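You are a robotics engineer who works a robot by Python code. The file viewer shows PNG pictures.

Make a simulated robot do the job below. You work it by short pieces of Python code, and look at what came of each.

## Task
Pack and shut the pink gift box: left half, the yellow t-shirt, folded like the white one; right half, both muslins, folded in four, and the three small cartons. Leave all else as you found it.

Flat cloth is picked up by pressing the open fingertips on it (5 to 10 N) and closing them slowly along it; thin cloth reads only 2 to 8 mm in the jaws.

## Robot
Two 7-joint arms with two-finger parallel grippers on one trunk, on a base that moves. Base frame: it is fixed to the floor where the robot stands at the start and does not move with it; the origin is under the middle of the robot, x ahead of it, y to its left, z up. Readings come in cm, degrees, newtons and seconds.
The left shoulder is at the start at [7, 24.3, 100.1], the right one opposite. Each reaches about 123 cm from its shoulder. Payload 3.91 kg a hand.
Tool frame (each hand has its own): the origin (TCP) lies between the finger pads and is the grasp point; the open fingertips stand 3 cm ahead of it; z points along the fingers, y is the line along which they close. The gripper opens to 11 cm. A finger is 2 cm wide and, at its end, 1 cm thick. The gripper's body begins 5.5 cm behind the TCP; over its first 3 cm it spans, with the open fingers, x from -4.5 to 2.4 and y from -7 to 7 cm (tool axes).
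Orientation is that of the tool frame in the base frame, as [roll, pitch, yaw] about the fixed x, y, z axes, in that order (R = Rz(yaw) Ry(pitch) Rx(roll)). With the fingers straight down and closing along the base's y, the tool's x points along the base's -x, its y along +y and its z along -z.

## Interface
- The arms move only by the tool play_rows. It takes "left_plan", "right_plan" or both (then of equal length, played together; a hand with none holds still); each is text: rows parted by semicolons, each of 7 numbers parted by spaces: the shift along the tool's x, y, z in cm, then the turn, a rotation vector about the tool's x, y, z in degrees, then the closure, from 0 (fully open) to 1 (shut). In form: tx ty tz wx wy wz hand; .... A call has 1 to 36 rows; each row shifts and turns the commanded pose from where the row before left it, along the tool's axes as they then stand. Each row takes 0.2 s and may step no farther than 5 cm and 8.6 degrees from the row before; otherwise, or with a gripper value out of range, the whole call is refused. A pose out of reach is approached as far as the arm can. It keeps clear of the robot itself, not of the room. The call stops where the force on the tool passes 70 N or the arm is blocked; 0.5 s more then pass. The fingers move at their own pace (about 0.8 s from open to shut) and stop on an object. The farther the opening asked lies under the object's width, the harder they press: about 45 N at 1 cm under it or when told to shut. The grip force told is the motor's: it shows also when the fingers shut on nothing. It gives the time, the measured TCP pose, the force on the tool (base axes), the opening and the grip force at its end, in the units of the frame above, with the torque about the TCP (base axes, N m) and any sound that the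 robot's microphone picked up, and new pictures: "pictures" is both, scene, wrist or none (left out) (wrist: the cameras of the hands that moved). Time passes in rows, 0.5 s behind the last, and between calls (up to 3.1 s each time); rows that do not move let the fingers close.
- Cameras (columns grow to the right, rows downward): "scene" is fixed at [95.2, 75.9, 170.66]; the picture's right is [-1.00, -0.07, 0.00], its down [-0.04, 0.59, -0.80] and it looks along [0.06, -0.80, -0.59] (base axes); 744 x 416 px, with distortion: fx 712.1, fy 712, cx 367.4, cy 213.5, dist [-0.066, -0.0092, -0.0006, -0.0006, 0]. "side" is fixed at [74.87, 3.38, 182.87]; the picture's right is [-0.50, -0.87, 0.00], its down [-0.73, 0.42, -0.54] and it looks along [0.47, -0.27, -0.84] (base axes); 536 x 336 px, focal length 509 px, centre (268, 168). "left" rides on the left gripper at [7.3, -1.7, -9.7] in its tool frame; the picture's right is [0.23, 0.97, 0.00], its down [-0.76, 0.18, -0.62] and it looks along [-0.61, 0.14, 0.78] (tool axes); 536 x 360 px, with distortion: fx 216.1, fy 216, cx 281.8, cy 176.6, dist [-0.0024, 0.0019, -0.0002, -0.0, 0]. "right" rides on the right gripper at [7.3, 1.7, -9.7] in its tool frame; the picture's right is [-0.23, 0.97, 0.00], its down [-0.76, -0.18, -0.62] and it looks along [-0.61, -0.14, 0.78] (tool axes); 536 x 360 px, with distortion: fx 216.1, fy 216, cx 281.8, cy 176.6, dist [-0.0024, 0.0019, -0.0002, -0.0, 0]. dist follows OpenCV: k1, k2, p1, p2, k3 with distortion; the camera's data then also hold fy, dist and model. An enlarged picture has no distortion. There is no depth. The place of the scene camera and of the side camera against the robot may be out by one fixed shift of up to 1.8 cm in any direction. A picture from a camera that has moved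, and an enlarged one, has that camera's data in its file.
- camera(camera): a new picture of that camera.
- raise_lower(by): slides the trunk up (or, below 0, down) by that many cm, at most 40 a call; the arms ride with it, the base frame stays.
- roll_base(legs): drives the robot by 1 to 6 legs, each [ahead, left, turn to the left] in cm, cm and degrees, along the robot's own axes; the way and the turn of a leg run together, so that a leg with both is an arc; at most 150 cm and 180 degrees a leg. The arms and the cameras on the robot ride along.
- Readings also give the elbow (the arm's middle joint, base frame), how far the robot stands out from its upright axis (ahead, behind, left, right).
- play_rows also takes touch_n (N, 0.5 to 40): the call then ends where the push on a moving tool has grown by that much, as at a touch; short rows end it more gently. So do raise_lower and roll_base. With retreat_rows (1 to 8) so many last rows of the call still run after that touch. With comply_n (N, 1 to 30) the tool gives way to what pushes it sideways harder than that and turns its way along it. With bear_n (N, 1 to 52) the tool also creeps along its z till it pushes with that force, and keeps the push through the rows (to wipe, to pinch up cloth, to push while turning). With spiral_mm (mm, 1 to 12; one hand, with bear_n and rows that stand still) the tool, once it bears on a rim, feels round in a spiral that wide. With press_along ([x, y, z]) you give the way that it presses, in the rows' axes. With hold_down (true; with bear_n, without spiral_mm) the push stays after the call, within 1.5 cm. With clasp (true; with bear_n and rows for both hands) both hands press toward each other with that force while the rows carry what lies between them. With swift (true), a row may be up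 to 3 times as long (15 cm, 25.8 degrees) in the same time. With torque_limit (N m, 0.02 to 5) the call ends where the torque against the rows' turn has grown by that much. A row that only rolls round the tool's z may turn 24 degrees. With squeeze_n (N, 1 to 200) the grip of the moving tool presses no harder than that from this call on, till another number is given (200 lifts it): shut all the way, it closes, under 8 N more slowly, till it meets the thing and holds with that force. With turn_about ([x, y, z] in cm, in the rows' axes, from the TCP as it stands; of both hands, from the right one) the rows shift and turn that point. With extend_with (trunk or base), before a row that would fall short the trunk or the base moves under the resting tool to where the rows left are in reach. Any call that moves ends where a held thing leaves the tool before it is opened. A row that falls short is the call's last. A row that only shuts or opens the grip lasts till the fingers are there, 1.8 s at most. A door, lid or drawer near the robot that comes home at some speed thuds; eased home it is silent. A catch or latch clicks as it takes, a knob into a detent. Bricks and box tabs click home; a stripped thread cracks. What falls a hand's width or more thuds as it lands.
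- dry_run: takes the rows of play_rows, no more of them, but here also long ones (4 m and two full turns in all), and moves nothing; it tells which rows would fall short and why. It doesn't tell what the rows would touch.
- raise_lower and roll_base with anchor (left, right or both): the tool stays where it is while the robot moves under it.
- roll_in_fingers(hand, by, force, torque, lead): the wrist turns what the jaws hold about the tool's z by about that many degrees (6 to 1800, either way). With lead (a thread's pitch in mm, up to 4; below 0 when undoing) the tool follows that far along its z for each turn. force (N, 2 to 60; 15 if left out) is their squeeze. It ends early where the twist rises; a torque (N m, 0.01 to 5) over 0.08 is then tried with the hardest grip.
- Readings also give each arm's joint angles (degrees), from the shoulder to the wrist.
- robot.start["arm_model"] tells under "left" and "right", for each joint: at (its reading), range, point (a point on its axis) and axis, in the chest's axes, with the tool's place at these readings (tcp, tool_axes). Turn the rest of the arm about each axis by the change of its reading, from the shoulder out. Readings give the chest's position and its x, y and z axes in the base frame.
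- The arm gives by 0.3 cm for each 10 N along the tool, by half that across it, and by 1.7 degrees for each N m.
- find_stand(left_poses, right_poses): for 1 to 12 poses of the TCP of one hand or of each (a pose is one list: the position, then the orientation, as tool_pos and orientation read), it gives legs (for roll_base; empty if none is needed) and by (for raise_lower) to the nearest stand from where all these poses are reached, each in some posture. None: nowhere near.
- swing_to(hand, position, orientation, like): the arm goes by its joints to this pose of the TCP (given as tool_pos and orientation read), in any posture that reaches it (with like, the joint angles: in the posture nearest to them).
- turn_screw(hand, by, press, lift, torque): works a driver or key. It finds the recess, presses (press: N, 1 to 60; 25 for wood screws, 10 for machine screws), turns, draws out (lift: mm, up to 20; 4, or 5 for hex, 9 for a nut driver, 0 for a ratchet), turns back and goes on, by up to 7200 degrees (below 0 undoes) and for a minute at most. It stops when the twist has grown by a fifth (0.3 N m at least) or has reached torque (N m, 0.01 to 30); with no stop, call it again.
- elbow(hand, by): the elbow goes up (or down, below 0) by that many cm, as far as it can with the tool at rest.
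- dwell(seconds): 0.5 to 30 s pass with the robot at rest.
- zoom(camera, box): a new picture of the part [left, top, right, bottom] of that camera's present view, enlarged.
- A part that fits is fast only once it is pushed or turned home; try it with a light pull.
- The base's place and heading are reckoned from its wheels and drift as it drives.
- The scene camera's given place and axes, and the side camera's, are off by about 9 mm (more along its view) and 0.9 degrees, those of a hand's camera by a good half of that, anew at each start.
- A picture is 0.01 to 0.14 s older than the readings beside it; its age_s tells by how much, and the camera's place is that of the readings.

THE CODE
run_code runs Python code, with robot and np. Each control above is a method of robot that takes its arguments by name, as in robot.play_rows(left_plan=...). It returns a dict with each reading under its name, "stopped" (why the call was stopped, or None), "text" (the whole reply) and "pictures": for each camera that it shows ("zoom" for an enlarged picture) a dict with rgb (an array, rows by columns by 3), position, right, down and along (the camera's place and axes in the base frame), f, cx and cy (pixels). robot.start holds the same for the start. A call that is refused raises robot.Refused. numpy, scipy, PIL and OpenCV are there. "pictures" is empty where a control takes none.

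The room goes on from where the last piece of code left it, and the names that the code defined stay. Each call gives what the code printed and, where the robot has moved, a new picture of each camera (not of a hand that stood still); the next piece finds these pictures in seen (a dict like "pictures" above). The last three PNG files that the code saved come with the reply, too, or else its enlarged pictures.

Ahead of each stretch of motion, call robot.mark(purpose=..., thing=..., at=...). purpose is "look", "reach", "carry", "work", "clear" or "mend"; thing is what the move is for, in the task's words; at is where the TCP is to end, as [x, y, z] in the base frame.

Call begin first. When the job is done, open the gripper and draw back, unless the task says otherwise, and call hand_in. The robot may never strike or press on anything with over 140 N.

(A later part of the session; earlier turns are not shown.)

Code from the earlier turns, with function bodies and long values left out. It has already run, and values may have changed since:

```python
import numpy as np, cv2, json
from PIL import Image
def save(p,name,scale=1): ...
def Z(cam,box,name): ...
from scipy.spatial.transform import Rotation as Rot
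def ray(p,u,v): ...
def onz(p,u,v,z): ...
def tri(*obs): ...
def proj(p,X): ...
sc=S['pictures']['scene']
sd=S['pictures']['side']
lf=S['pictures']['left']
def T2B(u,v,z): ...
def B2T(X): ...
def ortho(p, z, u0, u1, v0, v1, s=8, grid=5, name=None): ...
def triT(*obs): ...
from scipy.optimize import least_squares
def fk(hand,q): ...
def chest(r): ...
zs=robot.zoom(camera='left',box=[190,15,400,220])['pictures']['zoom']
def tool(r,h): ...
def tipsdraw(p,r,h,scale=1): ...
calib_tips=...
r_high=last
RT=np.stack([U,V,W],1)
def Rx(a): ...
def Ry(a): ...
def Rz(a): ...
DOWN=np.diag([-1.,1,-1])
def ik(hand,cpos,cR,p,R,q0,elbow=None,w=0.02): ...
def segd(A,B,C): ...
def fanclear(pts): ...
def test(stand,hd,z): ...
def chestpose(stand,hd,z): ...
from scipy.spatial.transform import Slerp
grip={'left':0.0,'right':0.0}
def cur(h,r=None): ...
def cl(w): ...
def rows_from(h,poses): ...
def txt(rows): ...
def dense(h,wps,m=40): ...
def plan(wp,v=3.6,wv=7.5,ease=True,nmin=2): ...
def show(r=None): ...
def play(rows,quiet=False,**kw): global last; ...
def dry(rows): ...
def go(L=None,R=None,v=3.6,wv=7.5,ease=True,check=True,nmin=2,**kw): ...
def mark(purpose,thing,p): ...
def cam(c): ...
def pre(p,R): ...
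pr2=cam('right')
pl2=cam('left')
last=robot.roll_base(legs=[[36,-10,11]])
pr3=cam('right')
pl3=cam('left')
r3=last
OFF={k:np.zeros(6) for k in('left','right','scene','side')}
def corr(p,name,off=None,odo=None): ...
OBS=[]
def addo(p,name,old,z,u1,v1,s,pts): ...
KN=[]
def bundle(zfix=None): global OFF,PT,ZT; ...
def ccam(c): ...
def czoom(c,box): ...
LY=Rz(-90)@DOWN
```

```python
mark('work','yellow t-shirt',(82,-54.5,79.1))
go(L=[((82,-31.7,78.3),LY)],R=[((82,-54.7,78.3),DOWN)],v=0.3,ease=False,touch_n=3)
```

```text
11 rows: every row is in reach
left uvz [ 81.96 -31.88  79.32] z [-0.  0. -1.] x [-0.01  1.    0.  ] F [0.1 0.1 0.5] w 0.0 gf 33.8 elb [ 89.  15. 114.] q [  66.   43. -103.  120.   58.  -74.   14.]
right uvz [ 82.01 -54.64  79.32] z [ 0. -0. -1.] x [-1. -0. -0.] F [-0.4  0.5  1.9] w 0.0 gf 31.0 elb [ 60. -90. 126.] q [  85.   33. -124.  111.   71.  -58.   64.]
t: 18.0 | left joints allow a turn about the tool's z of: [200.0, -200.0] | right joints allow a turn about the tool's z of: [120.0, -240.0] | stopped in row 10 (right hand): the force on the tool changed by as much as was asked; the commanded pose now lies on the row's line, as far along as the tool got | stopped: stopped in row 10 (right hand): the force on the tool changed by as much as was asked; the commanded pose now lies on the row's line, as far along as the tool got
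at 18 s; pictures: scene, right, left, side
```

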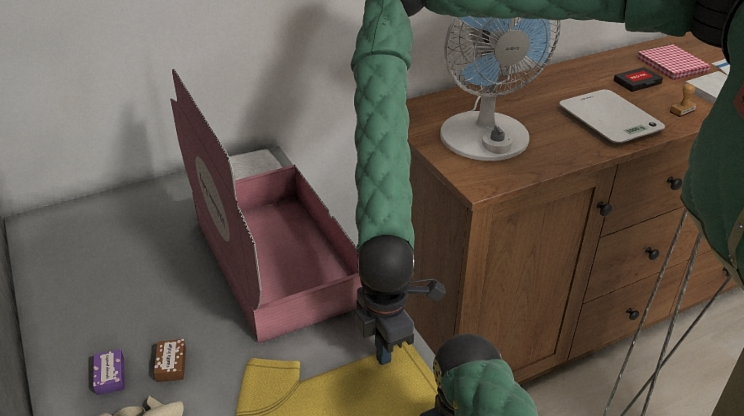

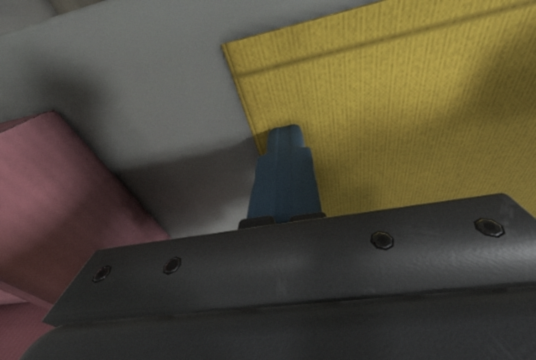

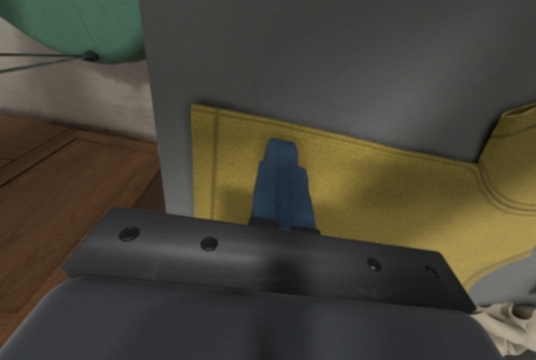

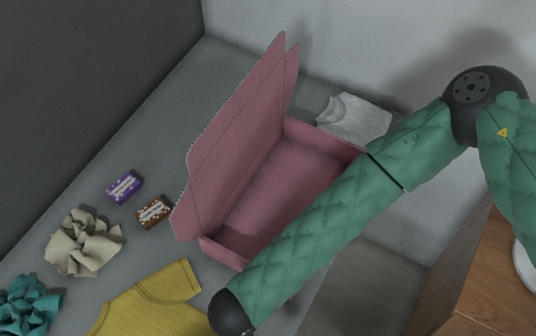

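```python
pL,_=cur('left');pR,_=cur('right')
mark('work','yellow t-shirt',pR+[-5.7,0,0])
go(L=[(pL+[-5.7,0,0],)],R=[(pR+[-5.7,0,0],)],v=0.8,bear_n=3)
ortho(ccam('right'),76.2,60,120,-85,-15,12,name='a.png');ortho(ccam('left'),76.2,60,120,-85,-15,12,name='b.png');ortho(ccam('side'),76.2,60,120,-85,-15,12,name='c.png');
```

```text
10 rows: every row is in reach
left uvz [ 76.41 -31.93  79.25] z [ 0.  0. -1.] x [-0.01  1.    0.  ] F [ 1.1 -0.2  3. ] w 0.0 gf 33.6 elb [ 89.  15. 112.] q [  63.   42. -104.  124.   54.  -77.   20.]
right uvz [ 76.35 -54.68  79.29] z [ 0. -0. -1.] x [-1. -0. -0.] F [ 0.8 -0.7  3.8] w 0.0 gf 30.8 elb [ 57. -92. 126.] q [  84.   36. -124.  117.   65.  -60.   69.]
t: 20.5 | left joints allow a turn about the tool's z of: [210.0, -200.0] | right joints allow a turn about the tool's z of: [110.0, -250.0] | stopped: None
at 21 s; pictures: scene, right, left, side, a.png, b.png, c.png
```

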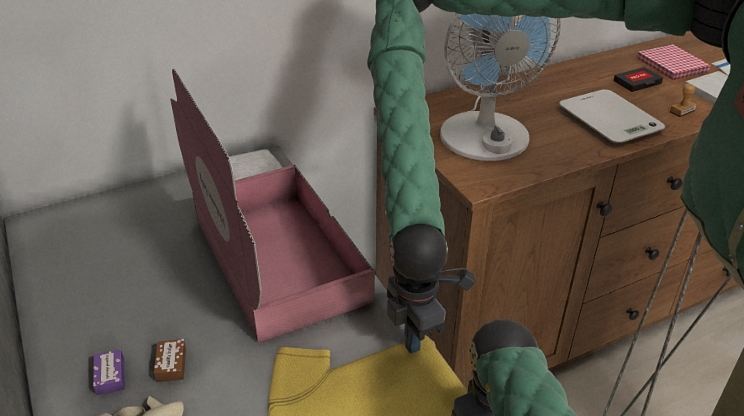

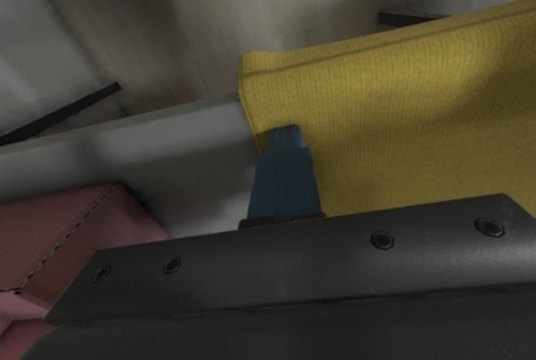

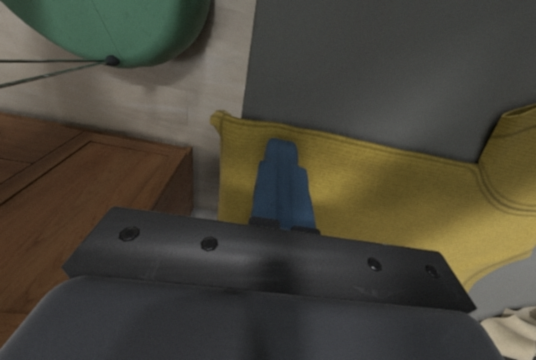

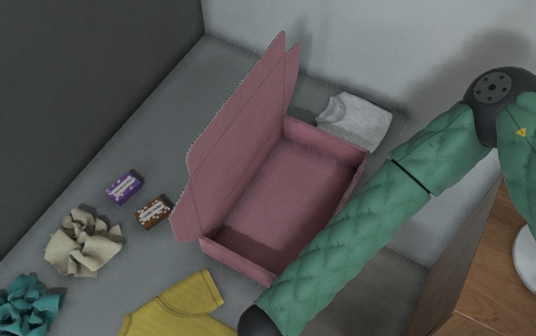

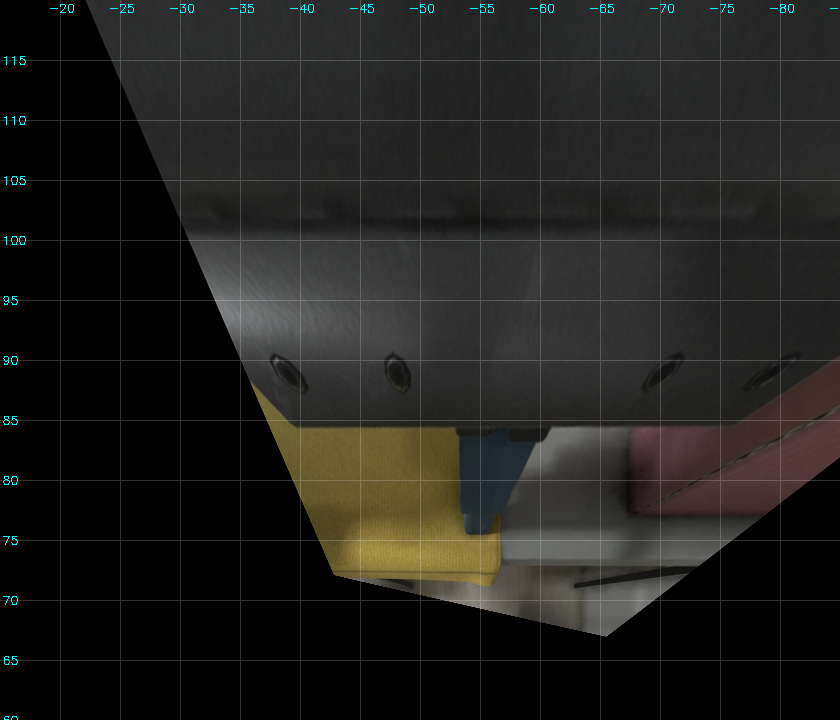

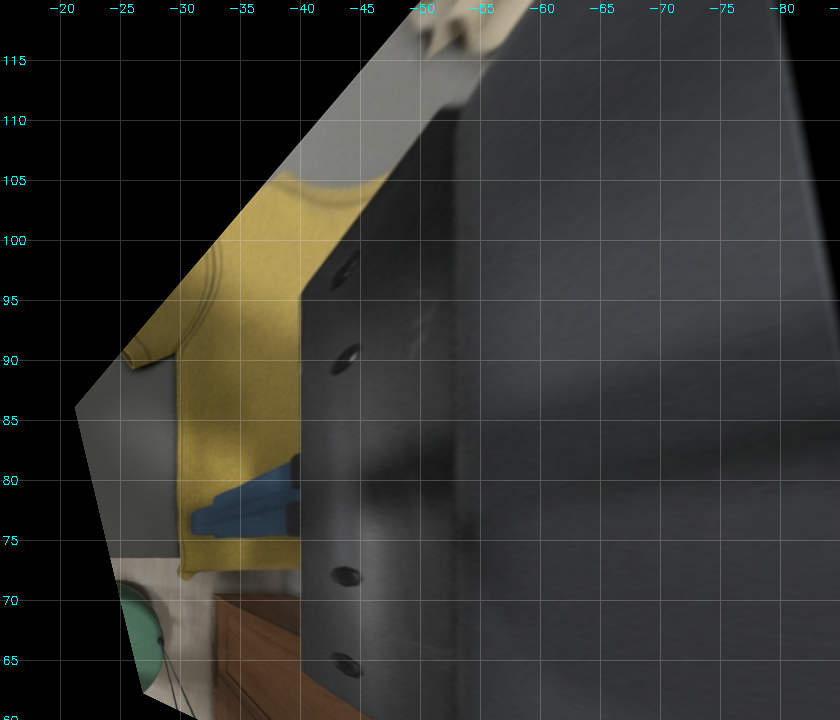

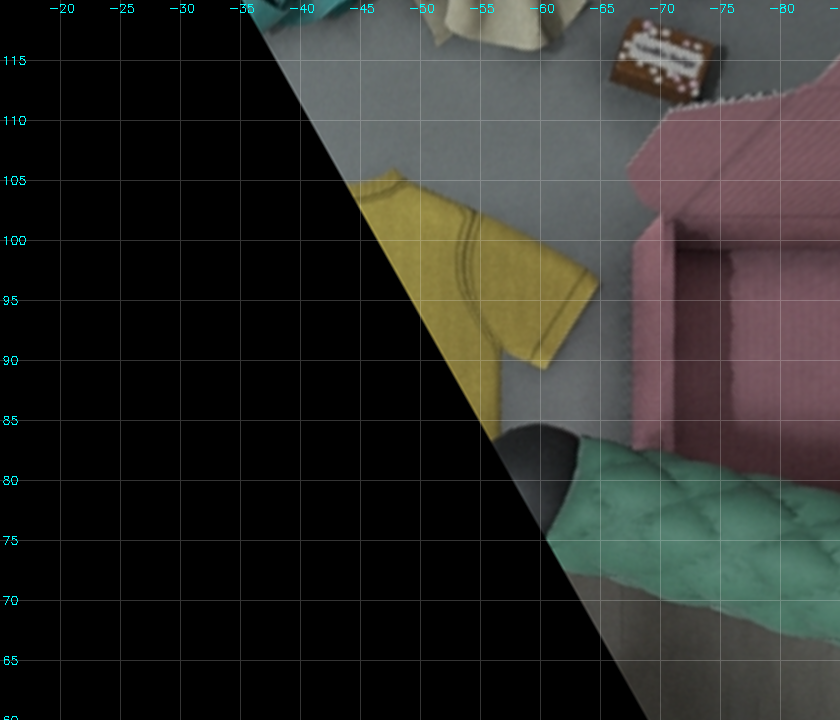

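```python
def chestT(r=None):
    c,Rc=chest(r or last);return RT.T@c,RT.T@Rc
def simpath(h,q,poses):
    cp,cR=chestT();out=[]
    for p,R in poses:
        q,e,pts=ik(h,cp,cR,np.array(p,float),R,np.array(q,float));out.append((q,e,pts))
    return out
def lerp(p0,R0,p1,R1,n):
    s=Slerp([0,1],Rot.from_matrix([R0,R1]));return [(np.array(p0)*(1-t)+np.array(p1)*t,s(t).as_matrix()) for t in np.linspace(0,1,n+1)[1:]]
o=simpath('right',r3['right_joint angles'],lerp(*cur('right',r3),(82,-54.5,81.5),DOWN,12));print(o[-1][0].round(),o[-1][2][3].round())
o=simpath('left',r3['left_joint angles'],lerp(*cur('left',r3),(82,-32,81.5),LY,12));print(o[-1][0].round(),o[-1][2][3].round())
LH=Ry(-90)@LY
o=simpath('left',last['left_joint angles'],lerp((75,-32,83),LY,(67,-31,76.3),LH,12))
for q,e,pts in o: print(q.round(),round(e,2),pts[3].round())
cp,cR=chestT()
for el in[(30,0,80),(40,10,82),(50,15,84)]:
    q=o[-1][0]
    for v,ro in[(-31,0),(-36,90),(-41,170),(-55.5,170),(-50,90),(-45,0)]:
        q,e,pts=ik('left',cp,cR,np.array([70,v,77.]),Rx(ro)@LH,q,np.array(el,float));print('  ',v,ro,q.round(),round(e,2),pts[3].round())
a=czoom('left',[170,80,320,180]);save(a,'a.png',1.5);a=czoom('scene',[370,320,480,400]);save(a,'b.png')
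```

```text
[  89.   32. -126.  111.   74.  -56.   64.] [ 61. -90. 129.]
[  67.   43. -103.  120.   60.  -75.   14.] [ 90.  15. 115.]
[  64.   40. -105.  129.   48.  -83.   26.] 0.0 [ 90.  14. 112.]
[  64.   39. -107.  131.   39.  -87.   30.] 0.0 [ 90.  12. 111.]
[  63.   37. -110.  132.   30.  -92.   34.] 0.0 [ 90.  11. 110.]
[  62.   35. -113.  132.   22.  -98.   37.] 0.0 [ 90.   9. 109.]
[  61.   33. -116.  131.   14. -104.   39.] 0.0 [ 89.   7. 107.]
[  60.   30. -120.  131.    7. -109.   41.] 0.0 [ 89.   5. 106.]
[  63.   25. -127.  129.    4. -115.   47.] 0.0 [ 90.   1. 107.]
[  78.    5. -147.  127.   23. -115.   76.] 0.62 [ 92. -19. 117.]
[  77.    5. -147.  125.   22. -115.   75.] 4.27 [ 92. -19. 117.]
[  76.    5. -147.  123.   20. -115.   73.] 7.9 [ 92. -18. 116.]
[  74.    9. -147.  121.    9. -115.   67.] 11.44 [ 92. -15. 114.]
[  23.   31.  -99.  115.  -68. -115.   10.] 0.0 [68. 14. 87.]
   -31 0 [ -28.    9.  -35.  115. -101.  -56.    3.] 0.01 [23. 10. 83.]
   -36 90 [ -24.    7.  -39.  112. -100.  -59.  -89.] 0.0 [26.  7. 81.]
   -41 170 [ -20.    4.  -43.  108. -100.  -62. -171.] 0.0 [28.  3. 80.]
   -55.5 170 [ -10.   -6.  -48.   94. -101.  -67. -172.] 0.01 [32. -9. 79.]
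   -50 90 [ -13.   -1.  -47.  100. -100.  -66.  -92.] 0.0 [31. -4. 79.]
   -45 0 [ -17.    2.  -45.  105. -100.  -64.   -2.] 0.0 [30.  0. 79.]
   -31 0 [-15.  22. -52. 115. -89. -75.   2.] 0.0 [38. 17. 82.]
   -36 90 [-11.  18. -54. 112. -89. -77. -91.] 0.0 [39. 13. 80.]
   -41 170 [  -8.   14.  -56.  108.  -89.  -78. -172.] 0.0 [40.  8. 79.]
   -55.5 170 [  10.    6.  -72.   94.  -79.  -92. -172.] 0.05 [52. -5. 79.]
   -50 90 [ -3.   6. -59. 100. -89. -80. -93.] 0.01 [42. -1. 78.]
   -45 0 [ -6.  11. -58. 105. -89. -79.  -3.] 0.0 [41.  4. 78.]
   -31 0 [ -2.  29. -67. 115. -81. -90.   3.] 0.0 [50. 19. 83.]
   -36 90 [  0.  24. -68. 112. -81. -90. -89.] 0.0 [50. 14. 81.]
   -41 170 [   2.   19.  -69.  108.  -81.  -90. -171.] 0.0 [51.  9. 80.]
   -55.5 170 [  10.    6.  -72.   94.  -79.  -93. -172.] 0.01 [53. -6. 79.]
   -50 90 [  6.  10. -70. 100. -81. -90. -92.] 0.01 [51.  0. 79.]
   -45 0 [  4.  15. -69. 105. -81. -90.  -2.] 0.01 [51.  5. 79.]
at 21 s; pictures: a.png, b.png
```

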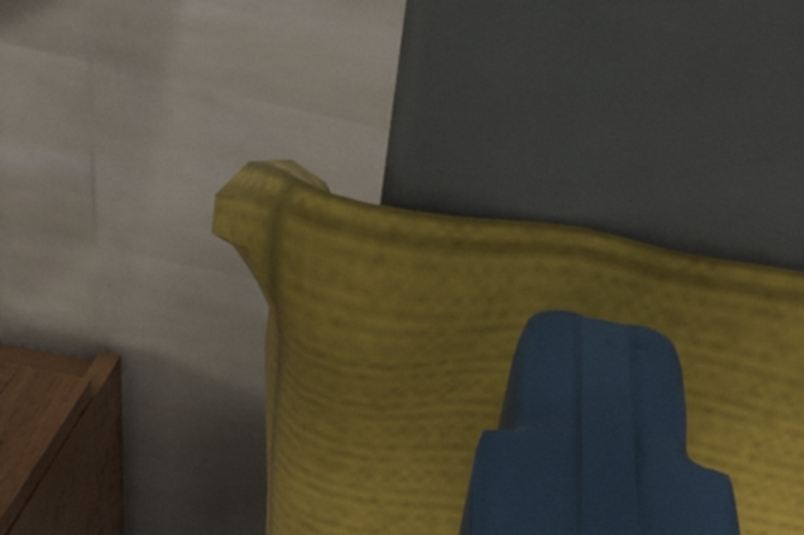

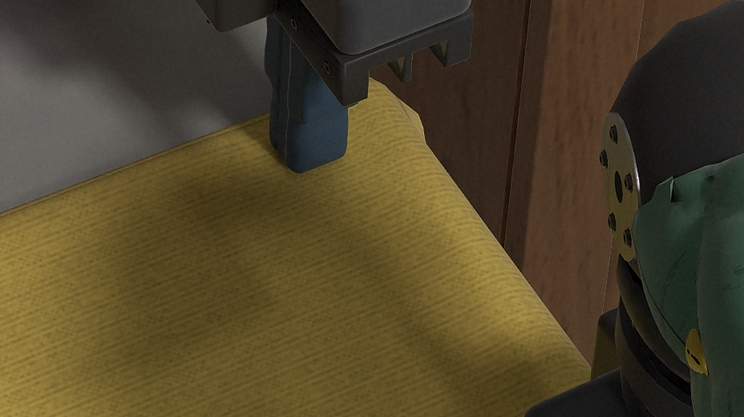

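```python
def jpath(h,q0,q1,n=12):
    cp,cR=chestT()
    for t in np.linspace(0,1,n+1):
        q=np.array(q0)*(1-t)+np.array(q1)*t;P,R,pts=fk(h,q);P=cp+cR@P;R=cR@R;pts=(cR@pts.T).T+cp
        print(round(t,2),'tip',(P+3*R[:,2]).round(1),'z',R[:,2].round(2),'wrist',pts[5].round(),'elb',pts[3].round())
o=simpath('left',last['left_joint angles'],lerp((75,-32,83),LY,(70,-32,87),Ry(-10)@LY,4));q0=o[-1][0];print(q0.round())
q1,e,pts=ik('left',cp,cR,np.array([65,-31,76.3]),LH,np.array([-15,22,-52,115,-89,-75,2.]),np.array([40,15,82.]));print(q1.round(),e)
jpath('left',q0,q1)
```

```text
[  66.   38. -105.  136.   47.  -90.   33.]
[-14.  25. -59. 115. -90. -83.   3.] 0.0015692331223191838
0.0 tip [ 70.5 -32.   84. ] z [ 0.17 -0.   -0.98] wrist [ 67. -32. 106.] elb [ 91.  11. 113.]
0.08 tip [ 71.2 -35.7  82.3] z [ 0.26 -0.12 -0.96] wrist [ 66. -33. 103.] elb [ 89.  11. 108.]
0.17 tip [ 72.  -38.8  81.1] z [ 0.34 -0.22 -0.91] wrist [ 64. -34. 101.] elb [ 86.  11. 104.]
0.25 tip [ 72.7 -41.3  80.2] z [ 0.44 -0.3  -0.85] wrist [ 63. -35.  99.] elb [83. 11. 99.]
0.33 tip [ 73.4 -42.9  79.5] z [ 0.53 -0.34 -0.78] wrist [ 62. -35.  97.] elb [79. 11. 96.]
0.42 tip [ 74.1 -43.8  79. ] z [ 0.62 -0.36 -0.69] wrist [ 60. -36.  94.] elb [75. 12. 92.]
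0.5 tip [ 74.6 -43.7  78.5] z [ 0.72 -0.35 -0.6 ] wrist [ 59. -36.  92.] elb [71. 13. 89.]
0.58 tip [ 74.8 -42.9  78.1] z [ 0.8  -0.32 -0.51] wrist [ 57. -36.  89.] elb [66. 13. 86.]
0.67 tip [ 74.6 -41.3  77.7] z [ 0.87 -0.26 -0.41] wrist [ 55. -36.  87.] elb [61. 14. 84.]
0.75 tip [ 73.9 -39.2  77.2] z [ 0.93 -0.19 -0.32] wrist [ 53. -35.  84.] elb [56. 15. 83.]
0.83 tip [ 72.6 -36.6  76.8] z [ 0.97 -0.12 -0.21] wrist [ 51. -34.  82.] elb [51. 16. 82.]
0.92 tip [ 70.6 -33.8  76.5] z [ 0.99 -0.05 -0.11] wrist [ 49. -33.  79.] elb [45. 17. 82.]
1.0 tip [ 68.  -31.   76.3] z [ 1.  0. -0.] wrist [ 46. -31.  76.] elb [40. 18. 82.]
at 21 s; pictures: none, as the robot has not moved
```

```python
mark('reach','yellow t-shirt',(94.5,-25.2,82))
go(L=[((75.5,-32,82.5),LY,1),((70,-32,88),Ry(-6)@LY,cl(6)),((65,-32,89),Ry(-12)@LY,cl(6))],R=[((76.5,-54.5,83),DOWN,1),((86,-42,88),DOWN,cl(3.1)),((94.5,-25.2,83),DOWN,cl(3.1))],v=4.2)
q1,e,pts=ik('left',*chestT(),np.array([62,-31,77.]),LH,np.array([-15,22,-52,115,-89,-75,2.]),np.array([38,15,82.]));print(q1.round(),e)
jpath('left',last['left_joint angles'],q1)
ortho(ccam('right'),76.2,75,115,-50,-10,20,name='a.png');
```

```text
12 rows: every row is in reach
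left uvz [ 64.96 -31.87  88.94] z [ 0.21  0.   -0.98] x [0. 1. 0.] F [ 0.1  0.1 -0.2] w 6.03 gf 0.0 elb [ 91.   8. 111.] q [  65.   34. -106.  142.   44.  -97.   41.]
right uvz [ 94.5  -25.11  82.9 ] z [-0.  0. -1.] x [-1. -0.  0.] F [-0.4 -0.1 -0.3] w 3.09 gf 0.0 elb [ 76. -67. 123.] q [  82.    3. -114.   91.   81.  -66.   71.]
t: 23.8 | left joints allow a turn about the tool's z of: [250.0, -160.0] | right joints allow a turn about the tool's z of: [100.0, -240.0] | stopped: None
[-16.  24. -61. 116. -93. -84.   2.] 0.00168055940590208
0.0 tip [ 65.2 -31.5  86.4] z [ 0.21 -0.01 -0.98] wrist [ 61. -31. 108.] elb [ 91.   8. 111.]
0.08 tip [ 65.8 -35.7  84.8] z [ 0.28 -0.14 -0.95] wrist [ 60. -33. 106.] elb [ 89.   8. 106.]
0.17 tip [ 66.5 -39.3  83.7] z [ 0.35 -0.25 -0.9 ] wrist [ 59. -34. 104.] elb [ 86.   8. 102.]
0.25 tip [ 67.4 -42.   82.9] z [ 0.43 -0.33 -0.84] wrist [ 58. -35. 101.] elb [82.  9. 97.]
0.33 tip [ 68.5 -43.8  82.2] z [ 0.52 -0.38 -0.76] wrist [ 57. -35.  99.] elb [79.  9. 94.]
0.42 tip [ 69.5 -44.6  81.6] z [ 0.62 -0.39 -0.68] wrist [ 56. -36.  97.] elb [74. 10. 90.]
0.5 tip [ 70.4 -44.5  81. ] z [ 0.71 -0.38 -0.6 ] wrist [ 55. -36.  94.] elb [70. 11. 87.]
0.58 tip [ 71.  -43.5  80.3] z [ 0.8  -0.33 -0.51] wrist [ 53. -36.  91.] elb [65. 12. 85.]
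0.67 tip [ 71.1 -41.8  79.6] z [ 0.87 -0.27 -0.41] wrist [ 52. -36.  89.] elb [60. 13. 83.]
0.75 tip [ 70.7 -39.5  78.9] z [ 0.93 -0.19 -0.32] wrist [ 50. -35.  86.] elb [54. 14. 82.]
0.83 tip [ 69.5 -36.8  78.1] z [ 0.97 -0.11 -0.21] wrist [ 48. -34.  83.] elb [49. 16. 82.]
0.92 tip [ 67.6 -33.9  77.5] z [ 0.99 -0.05 -0.11] wrist [ 46. -33.  80.] elb [43. 17. 82.]
1.0 tip [ 65. -31.  77.] z [ 1.  0. -0.] wrist [ 43. -31.  77.] elb [38. 18. 82.]
at 24 s; pictures: scene, right, left, side, a.png
```

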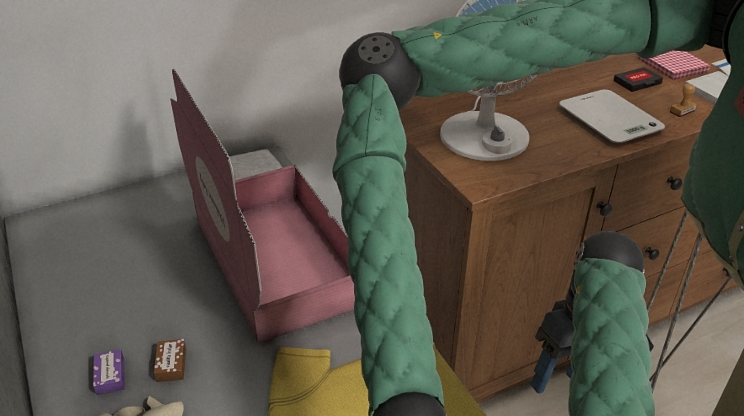

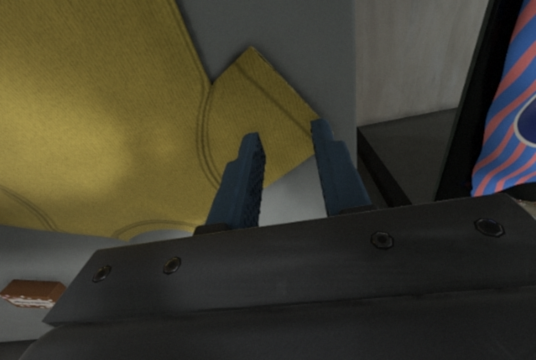

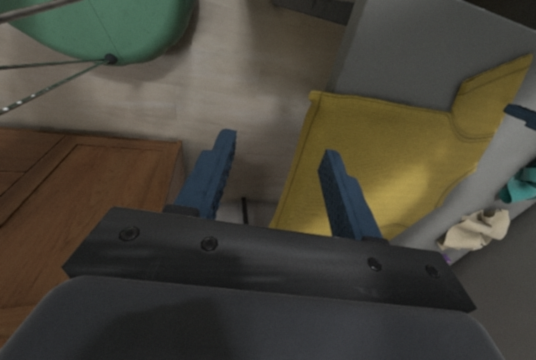

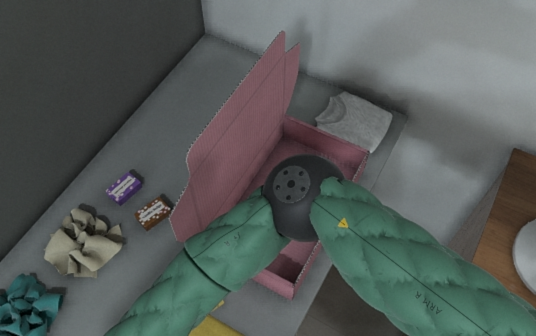

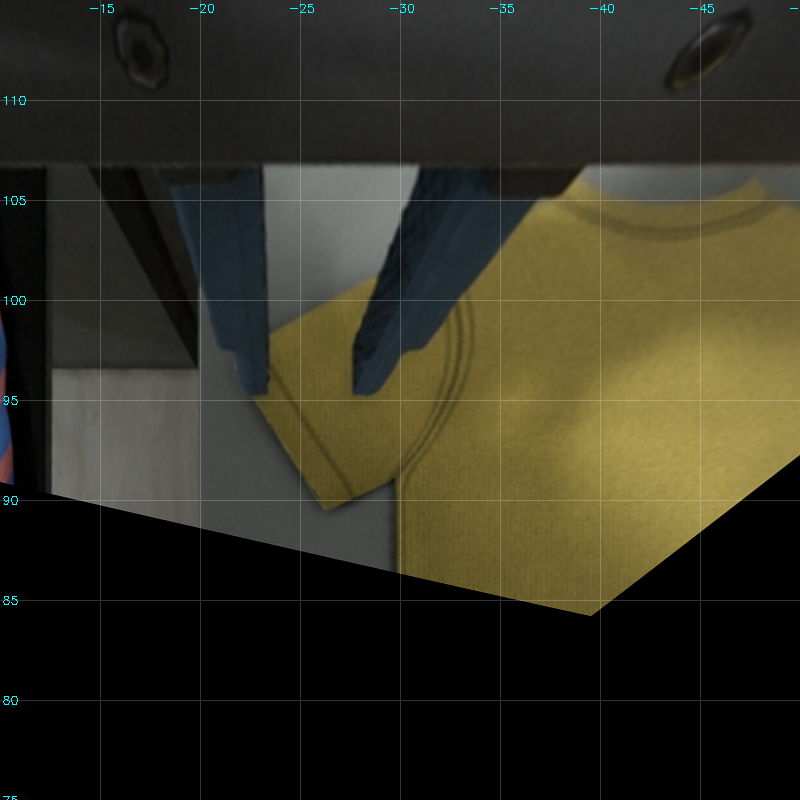

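```python
def swing(h,p,R,like=None):
    global last
    kw={} if like is None else {'like':[float(x) for x in like]}
    last=robot.swing_to(hand=h,position=[float(x) for x in RT@np.array(p,float)],orientation=[float(x) for x in Rot.from_matrix(RT@R).as_euler('xyz',degrees=True)],**kw);show()
mark('reach','yellow t-shirt',(64,-31,76.3))
q1,e,pts=ik('left',*chestT(),np.array([64,-31,76.3]),LH,q1,np.array([38,15,82.]))
swing('left',(64,-31,76.3),LH,q1)
plh=ccam('left');save(plh,'a.png',2)
```

```text
left uvz [ 63.94 -30.96  76.34] z [ 1. -0. -0.] x [0. 1. 0.] F [-0.  -0.4  0.1] w 6.03 gf 0.0 elb [36. 18. 83.] q [-17.  23. -57. 115. -93. -80.   3.]
right uvz [ 94.51 -25.14  82.91] z [-0.  0. -1.] x [-1. -0.  0.] F [ 0.1 -0.1  0. ] w 3.09 gf 0.0 elb [ 75. -67. 123.] q [  82.    3. -114.   90.   81.  -66.   71.]
t: 29.7 | stopped: None
at 30 s; pictures: scene, left, side, a.png
```

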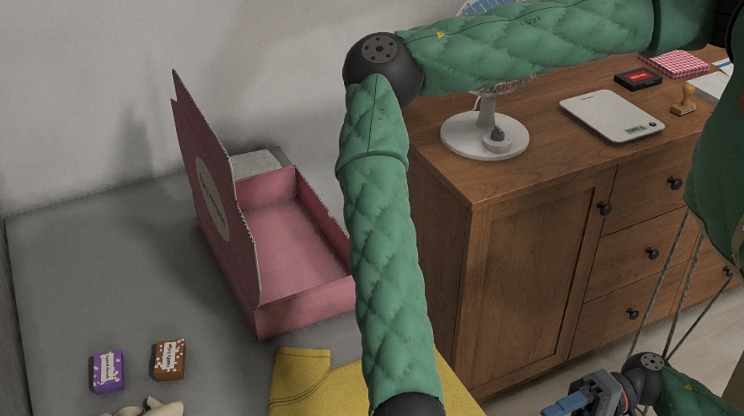

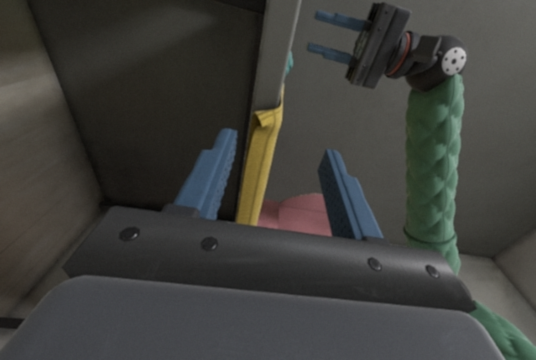

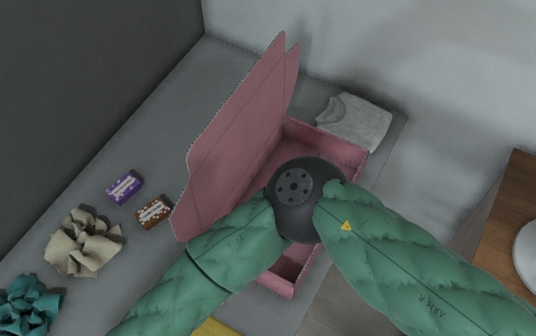

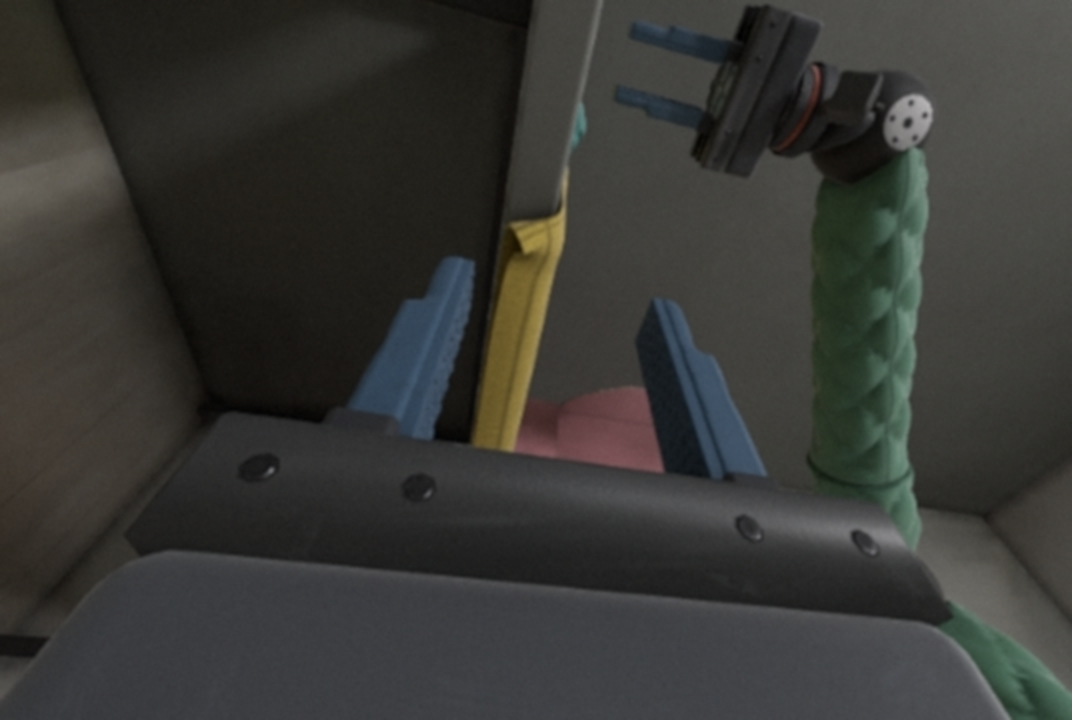

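```python
def planeview(p,O,ex,ey,a0,a1,b0,b1,s=20,grid=2,name=None):
    # picture x = a along ex, picture up = b along ey (table axes)
    H=int((b1-b0)*s);Wd=int((a1-a0)*s)
    aa=a0+(np.arange(Wd)+.5)/s;bb=b1-(np.arange(H)+.5)/s
    BB,AA=np.meshgrid(bb,aa,indexing='ij')
    X=(np.array(O)+AA[...,None]*np.array(ex)+BB[...,None]*np.array(ey)).reshape(-1,3)@RT.T
    px=proj(p,X);px[(X-p['position'])@p['along']<=0]=-100;m=px.reshape(H,Wd,2).astype(np.float32)
    im=cv2.remap(p['rgb'],m[...,0],m[...,1],cv2.INTER_CUBIC);ov=im.copy()
    A=np.arange(np.ceil(a0/grid)*grid,a1,grid);B=np.arange(np.ceil(b0/grid)*grid,b1,grid)
    for a in A: x=int((a-a0)*s);cv2.line(ov,(x,0),(x,H),(255,255,255),1)
    for b in B: y=int((b1-b)*s);cv2.line(ov,(0,y),(Wd,y),(255,255,255),1)
    im=cv2.addWeighted(im,.8,ov,.2,0)
    for a in A: cv2.putText(im,'%g'%a,(int((a-a0)*s)-8,12),0,.4,(0,255,255),1)
    for b in B: cv2.putText(im,'%g'%b,(2,int((b1-b)*s)+4),0,.4,(0,255,255),1)
    if name: Image.fromarray(im).save(name)
    return im
zh=czoom('left',[200,70,340,180])
planeview(zh,(73.5,0,0),(0,-1,0),(0,0,1),24,46,69,81,s=45,grid=1,name='a.png');print(B2T(zh['position']))
```

```text
[ 54.26425653 -23.15183166  74.61637894]
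at 30 s; pictures: a.png
```

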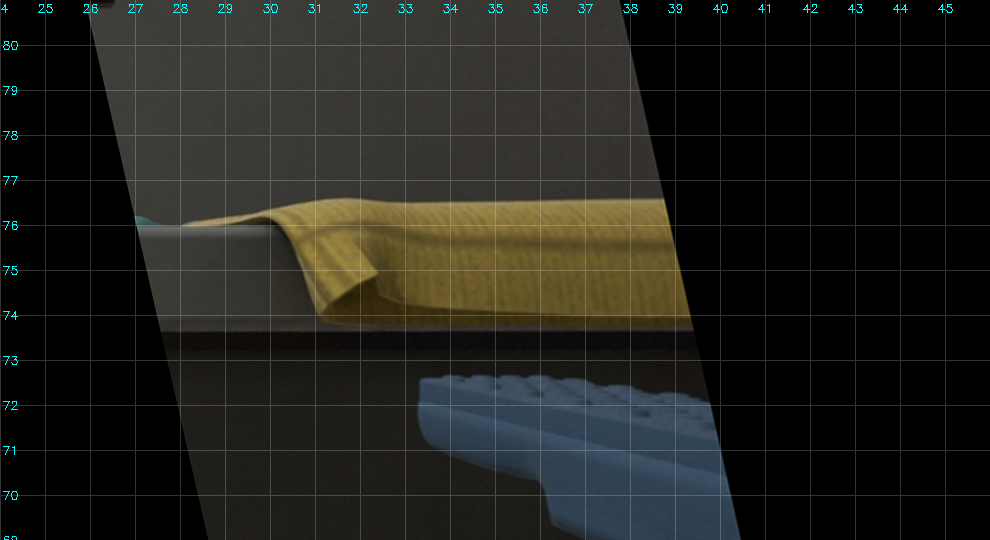

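```python
mark('reach','yellow t-shirt',(70.2,-31.1,76.3))
go(L=[((70.15,-31.1,76.2),LH,cl(6))],R=[((94.6,-25.1,79.7),DOWN,cl(3.1))],v=1.6)
def still(h,cs): return {h:np.array([[0,0,0,0,0,0,c] for c in cs],float)}
rows=still('left',[cl(w) for w in(5.2,4.4,3.6,2.8,2.0,1.2,0.0,0.0)])
play(rows)
zh=czoom('left',[200,70,360,200]);save(zh,'a.png',1.5)
```

```text
6 rows: every row is in reach
left uvz [ 70.23 -31.13  76.18] z [ 1. -0.  0.] x [ 0.  1. -0.] F [-0.2 -0.2  0.1] w 6.03 gf 0.1 elb [39. 17. 82.] q [-14.  23. -53. 114. -89. -77.   3.]
right uvz [ 94.65 -25.1   79.67] z [-0. -0. -1.] x [-1. -0.  0.] F [-0.1 -0.2  0.1] w 3.09 gf 0.0 elb [ 75. -66. 121.] q [  80.    2. -114.   88.   79.  -65.   70.]
t: 31.4 | left joints allow a turn about the tool's z of: [170.0, -170.0] | right joints allow a turn about the tool's z of: [140.0, -240.0] | stopped: None
left uvz [ 70.18 -31.09  76.22] z [ 1. -0.  0.] x [ 0.    1.   -0.01] F [-0.2 -0.3  0.1] w 0.36 gf 5.3 elb [39. 17. 82.] q [-14.  23. -53. 114. -89. -77.   3.]
right uvz [ 94.66 -25.11  79.67] z [-0.  0. -1.] x [-1. -0.  0.] F [ 0.2 -0.1  0.2] w 3.09 gf 0.0 elb [ 75. -66. 121.] q [  80.    2. -114.   88.   79.  -65.   70.]
t: 38.2 | left joints allow a turn about the tool's z of: [170.0, -170.0] | stopped: None
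at 38 s; pictures: scene, right, left, side, a.png
```

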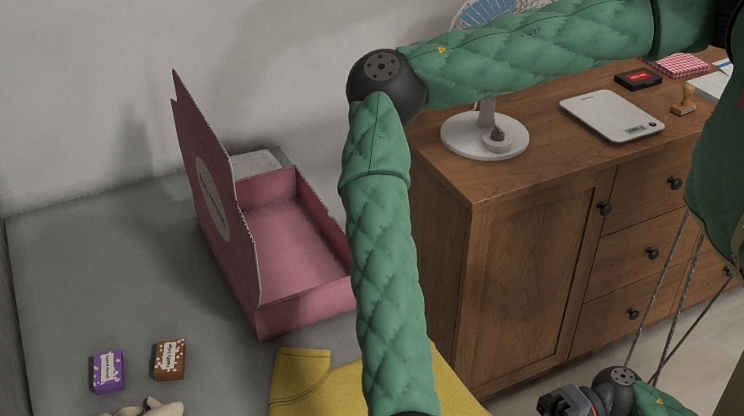

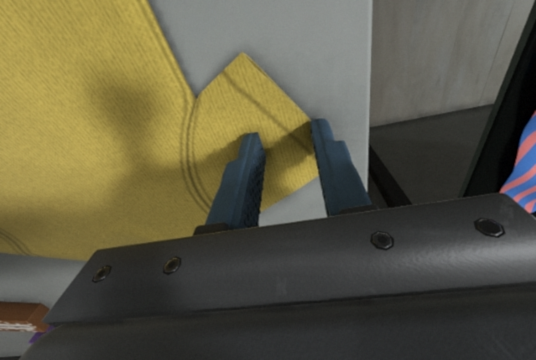

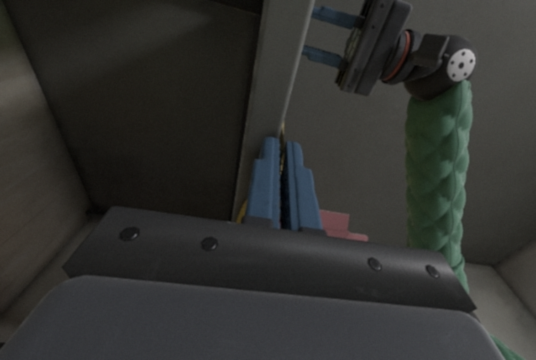

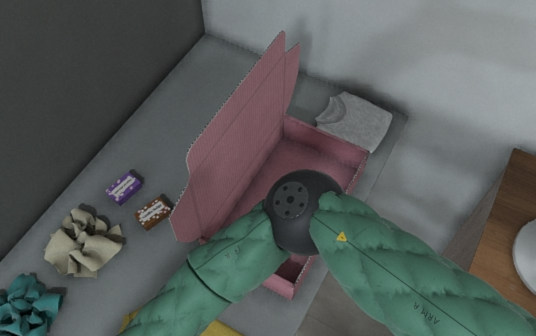

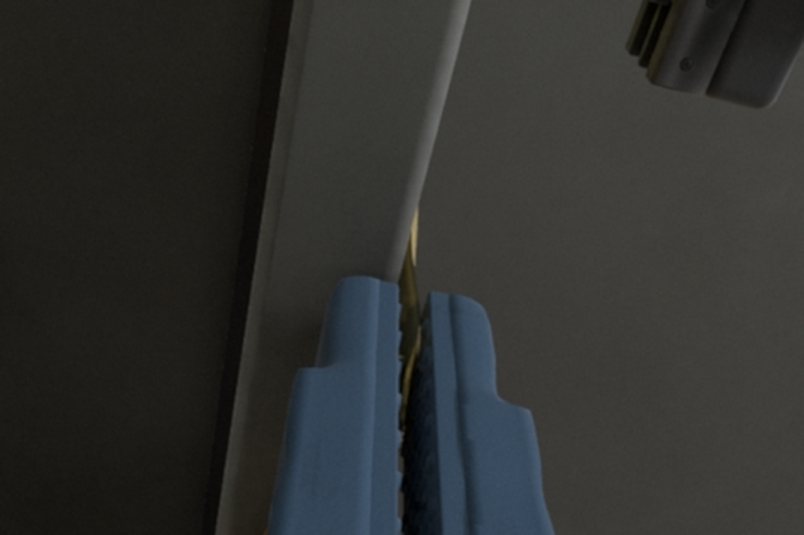

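```python
def pinch(h,shift=(0,0,0),n0=4,force=6,step=0.4,**kw):
    p,R=cur(h);w0=11*(1-grip[h]);ws=list(np.arange(w0-step,0.65,-step))+[0]
    poses=[(p,R,grip[h])]*n0+[(p+np.array(shift)*(w0-max(w,.4))/(w0-.4),R,cl(w)) for w in ws];poses+=[poses[-1]]*2
    return play({h:rows_from(h,poses)},bear_n=force,**kw)
mark('reach','yellow t-shirt',(94.6,-26.4,79.2))
pinch('right',(0,-1.3,0))
save(czoom('right',[200,40,400,200]),'a.png',1.5)
```

```text
left uvz [ 70.17 -31.08  76.22] z [ 1. -0.  0.] x [ 0.    1.   -0.01] F [-0.2 -0.3  0.4] w 0.36 gf 5.2 elb [39. 17. 82.] q [-14.  23. -53. 114. -89. -77.   3.]
right uvz [ 94.62 -26.23  79.32] z [ 0. -0. -1.] x [-1. -0. -0.] F [0.2 1.4 6.2] w 0.3 gf 43.2 elb [ 75. -67. 121.] q [  79.    3. -115.   88.   78.  -65.   70.]
t: 41.0 | right joints allow a turn about the tool's z of: [140.0, -240.0] | stopped: None
at 41 s; pictures: scene, right, side, a.png
```

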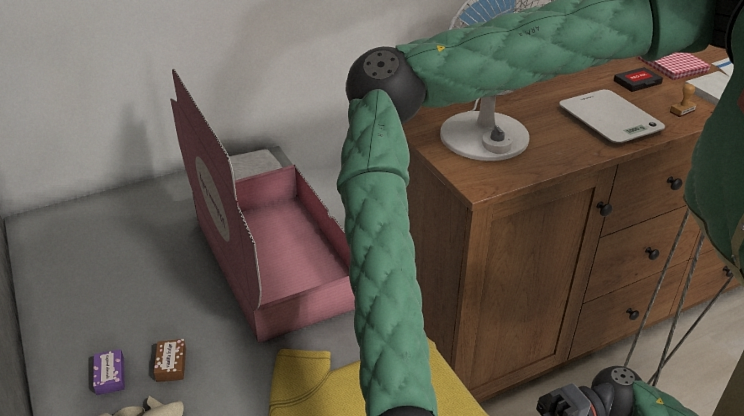

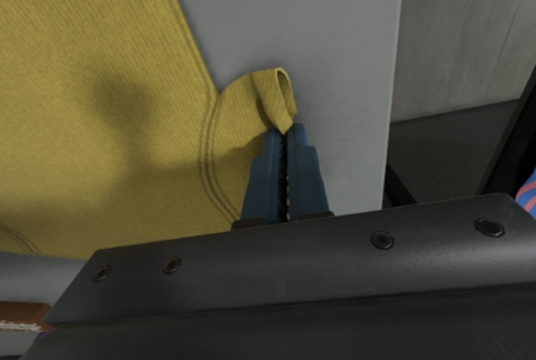

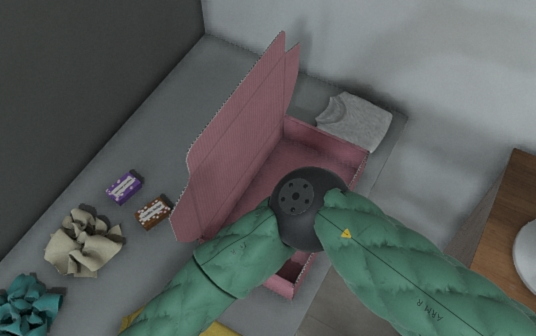

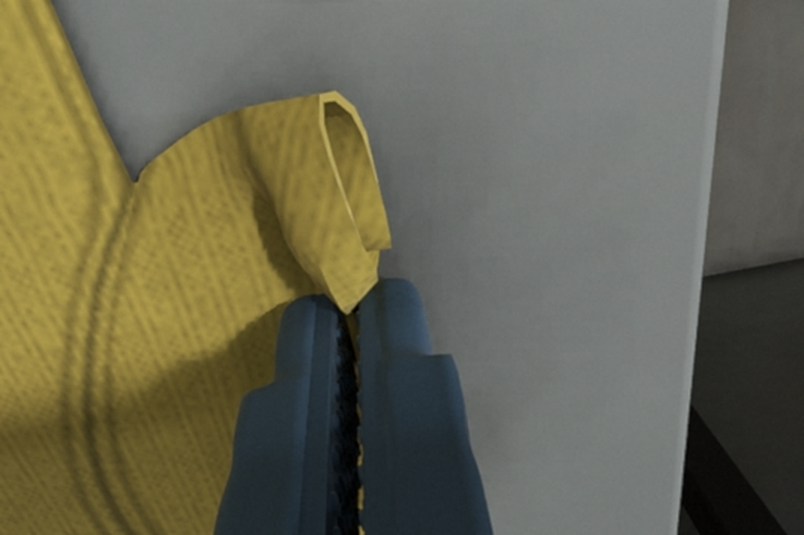

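```python
def easeS(n):
    w=np.ones(n);w[0]=w[-1]=.4;w[1]=w[-2]=.75;return np.cumsum(w)/w.sum()
def arc(p0,p1,t,k=0.95,mix=.5):
    p0=np.array(p0,float);p1=np.array(p1,float);th=np.pi*t;r=np.linalg.norm((p1-p0)[:2])/2
    a=(1-np.cos(th))/2;p=p0+(p1-p0)*a
    p[2]+=k*r*((1-mix)*np.sin(th)+mix*(1-np.sqrt(np.cos(th)**2+.02*np.sin(th)**2)))
    return p
def tip(h):
    p,R=cur(h);return p+3*R[:,2]
pL,RL=cur('left');tR=tip('right')
PL=[];PR=[]
for t in easeS(22):
    PL.append((arc(pL,(70.15,-40.8,76.9),t,mix=.3),Rx(165*t)@LH,1.0))
    R=Rx(32*t)@DOWN;PR.append((arc(tR,(94.5,-45.3,77.4),t)-3*R[:,2],R,1.0))
rows={'left':rows_from('left',PL),'right':rows_from('right',PR)}
if dry(rows):
    mark('work','yellow t-shirt',PR[-1][0]);play(rows)
    ortho(ccam('right'),76.6,65,115,-70,-20,18,name='a.png');save(ccam('left'),'b.png',2)
```

```text
22 rows: every row is in reach
left uvz [ 70.17 -40.92  76.82] z [ 1.  0. -0.] x [ 0.01 -0.97  0.25] F [-2.5 -1.1  1.2] w 0.33 gf 5.1 elb [41.  8. 79.] q [  -7.   15.  -58.  108.  -88.  -80. -167.]
right uvz [ 94.41 -47.1   79.67] z [ 0.    0.53 -0.85] x [-1.  0.  0.] F [-0.3 -0.4  0.9] w 0.3 gf 43.3 elb [ 59. -88. 115.] q [  70.   31. -101.   92.  100.  -49.   31.]
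t: 46.7 | left joints allow a turn about the tool's z of: [0.0, -330.0] | right joints allow a turn about the tool's z of: [180.0, -200.0] | stopped: None
at 47 s; pictures: scene, right, left, side, a.png, b.png
```

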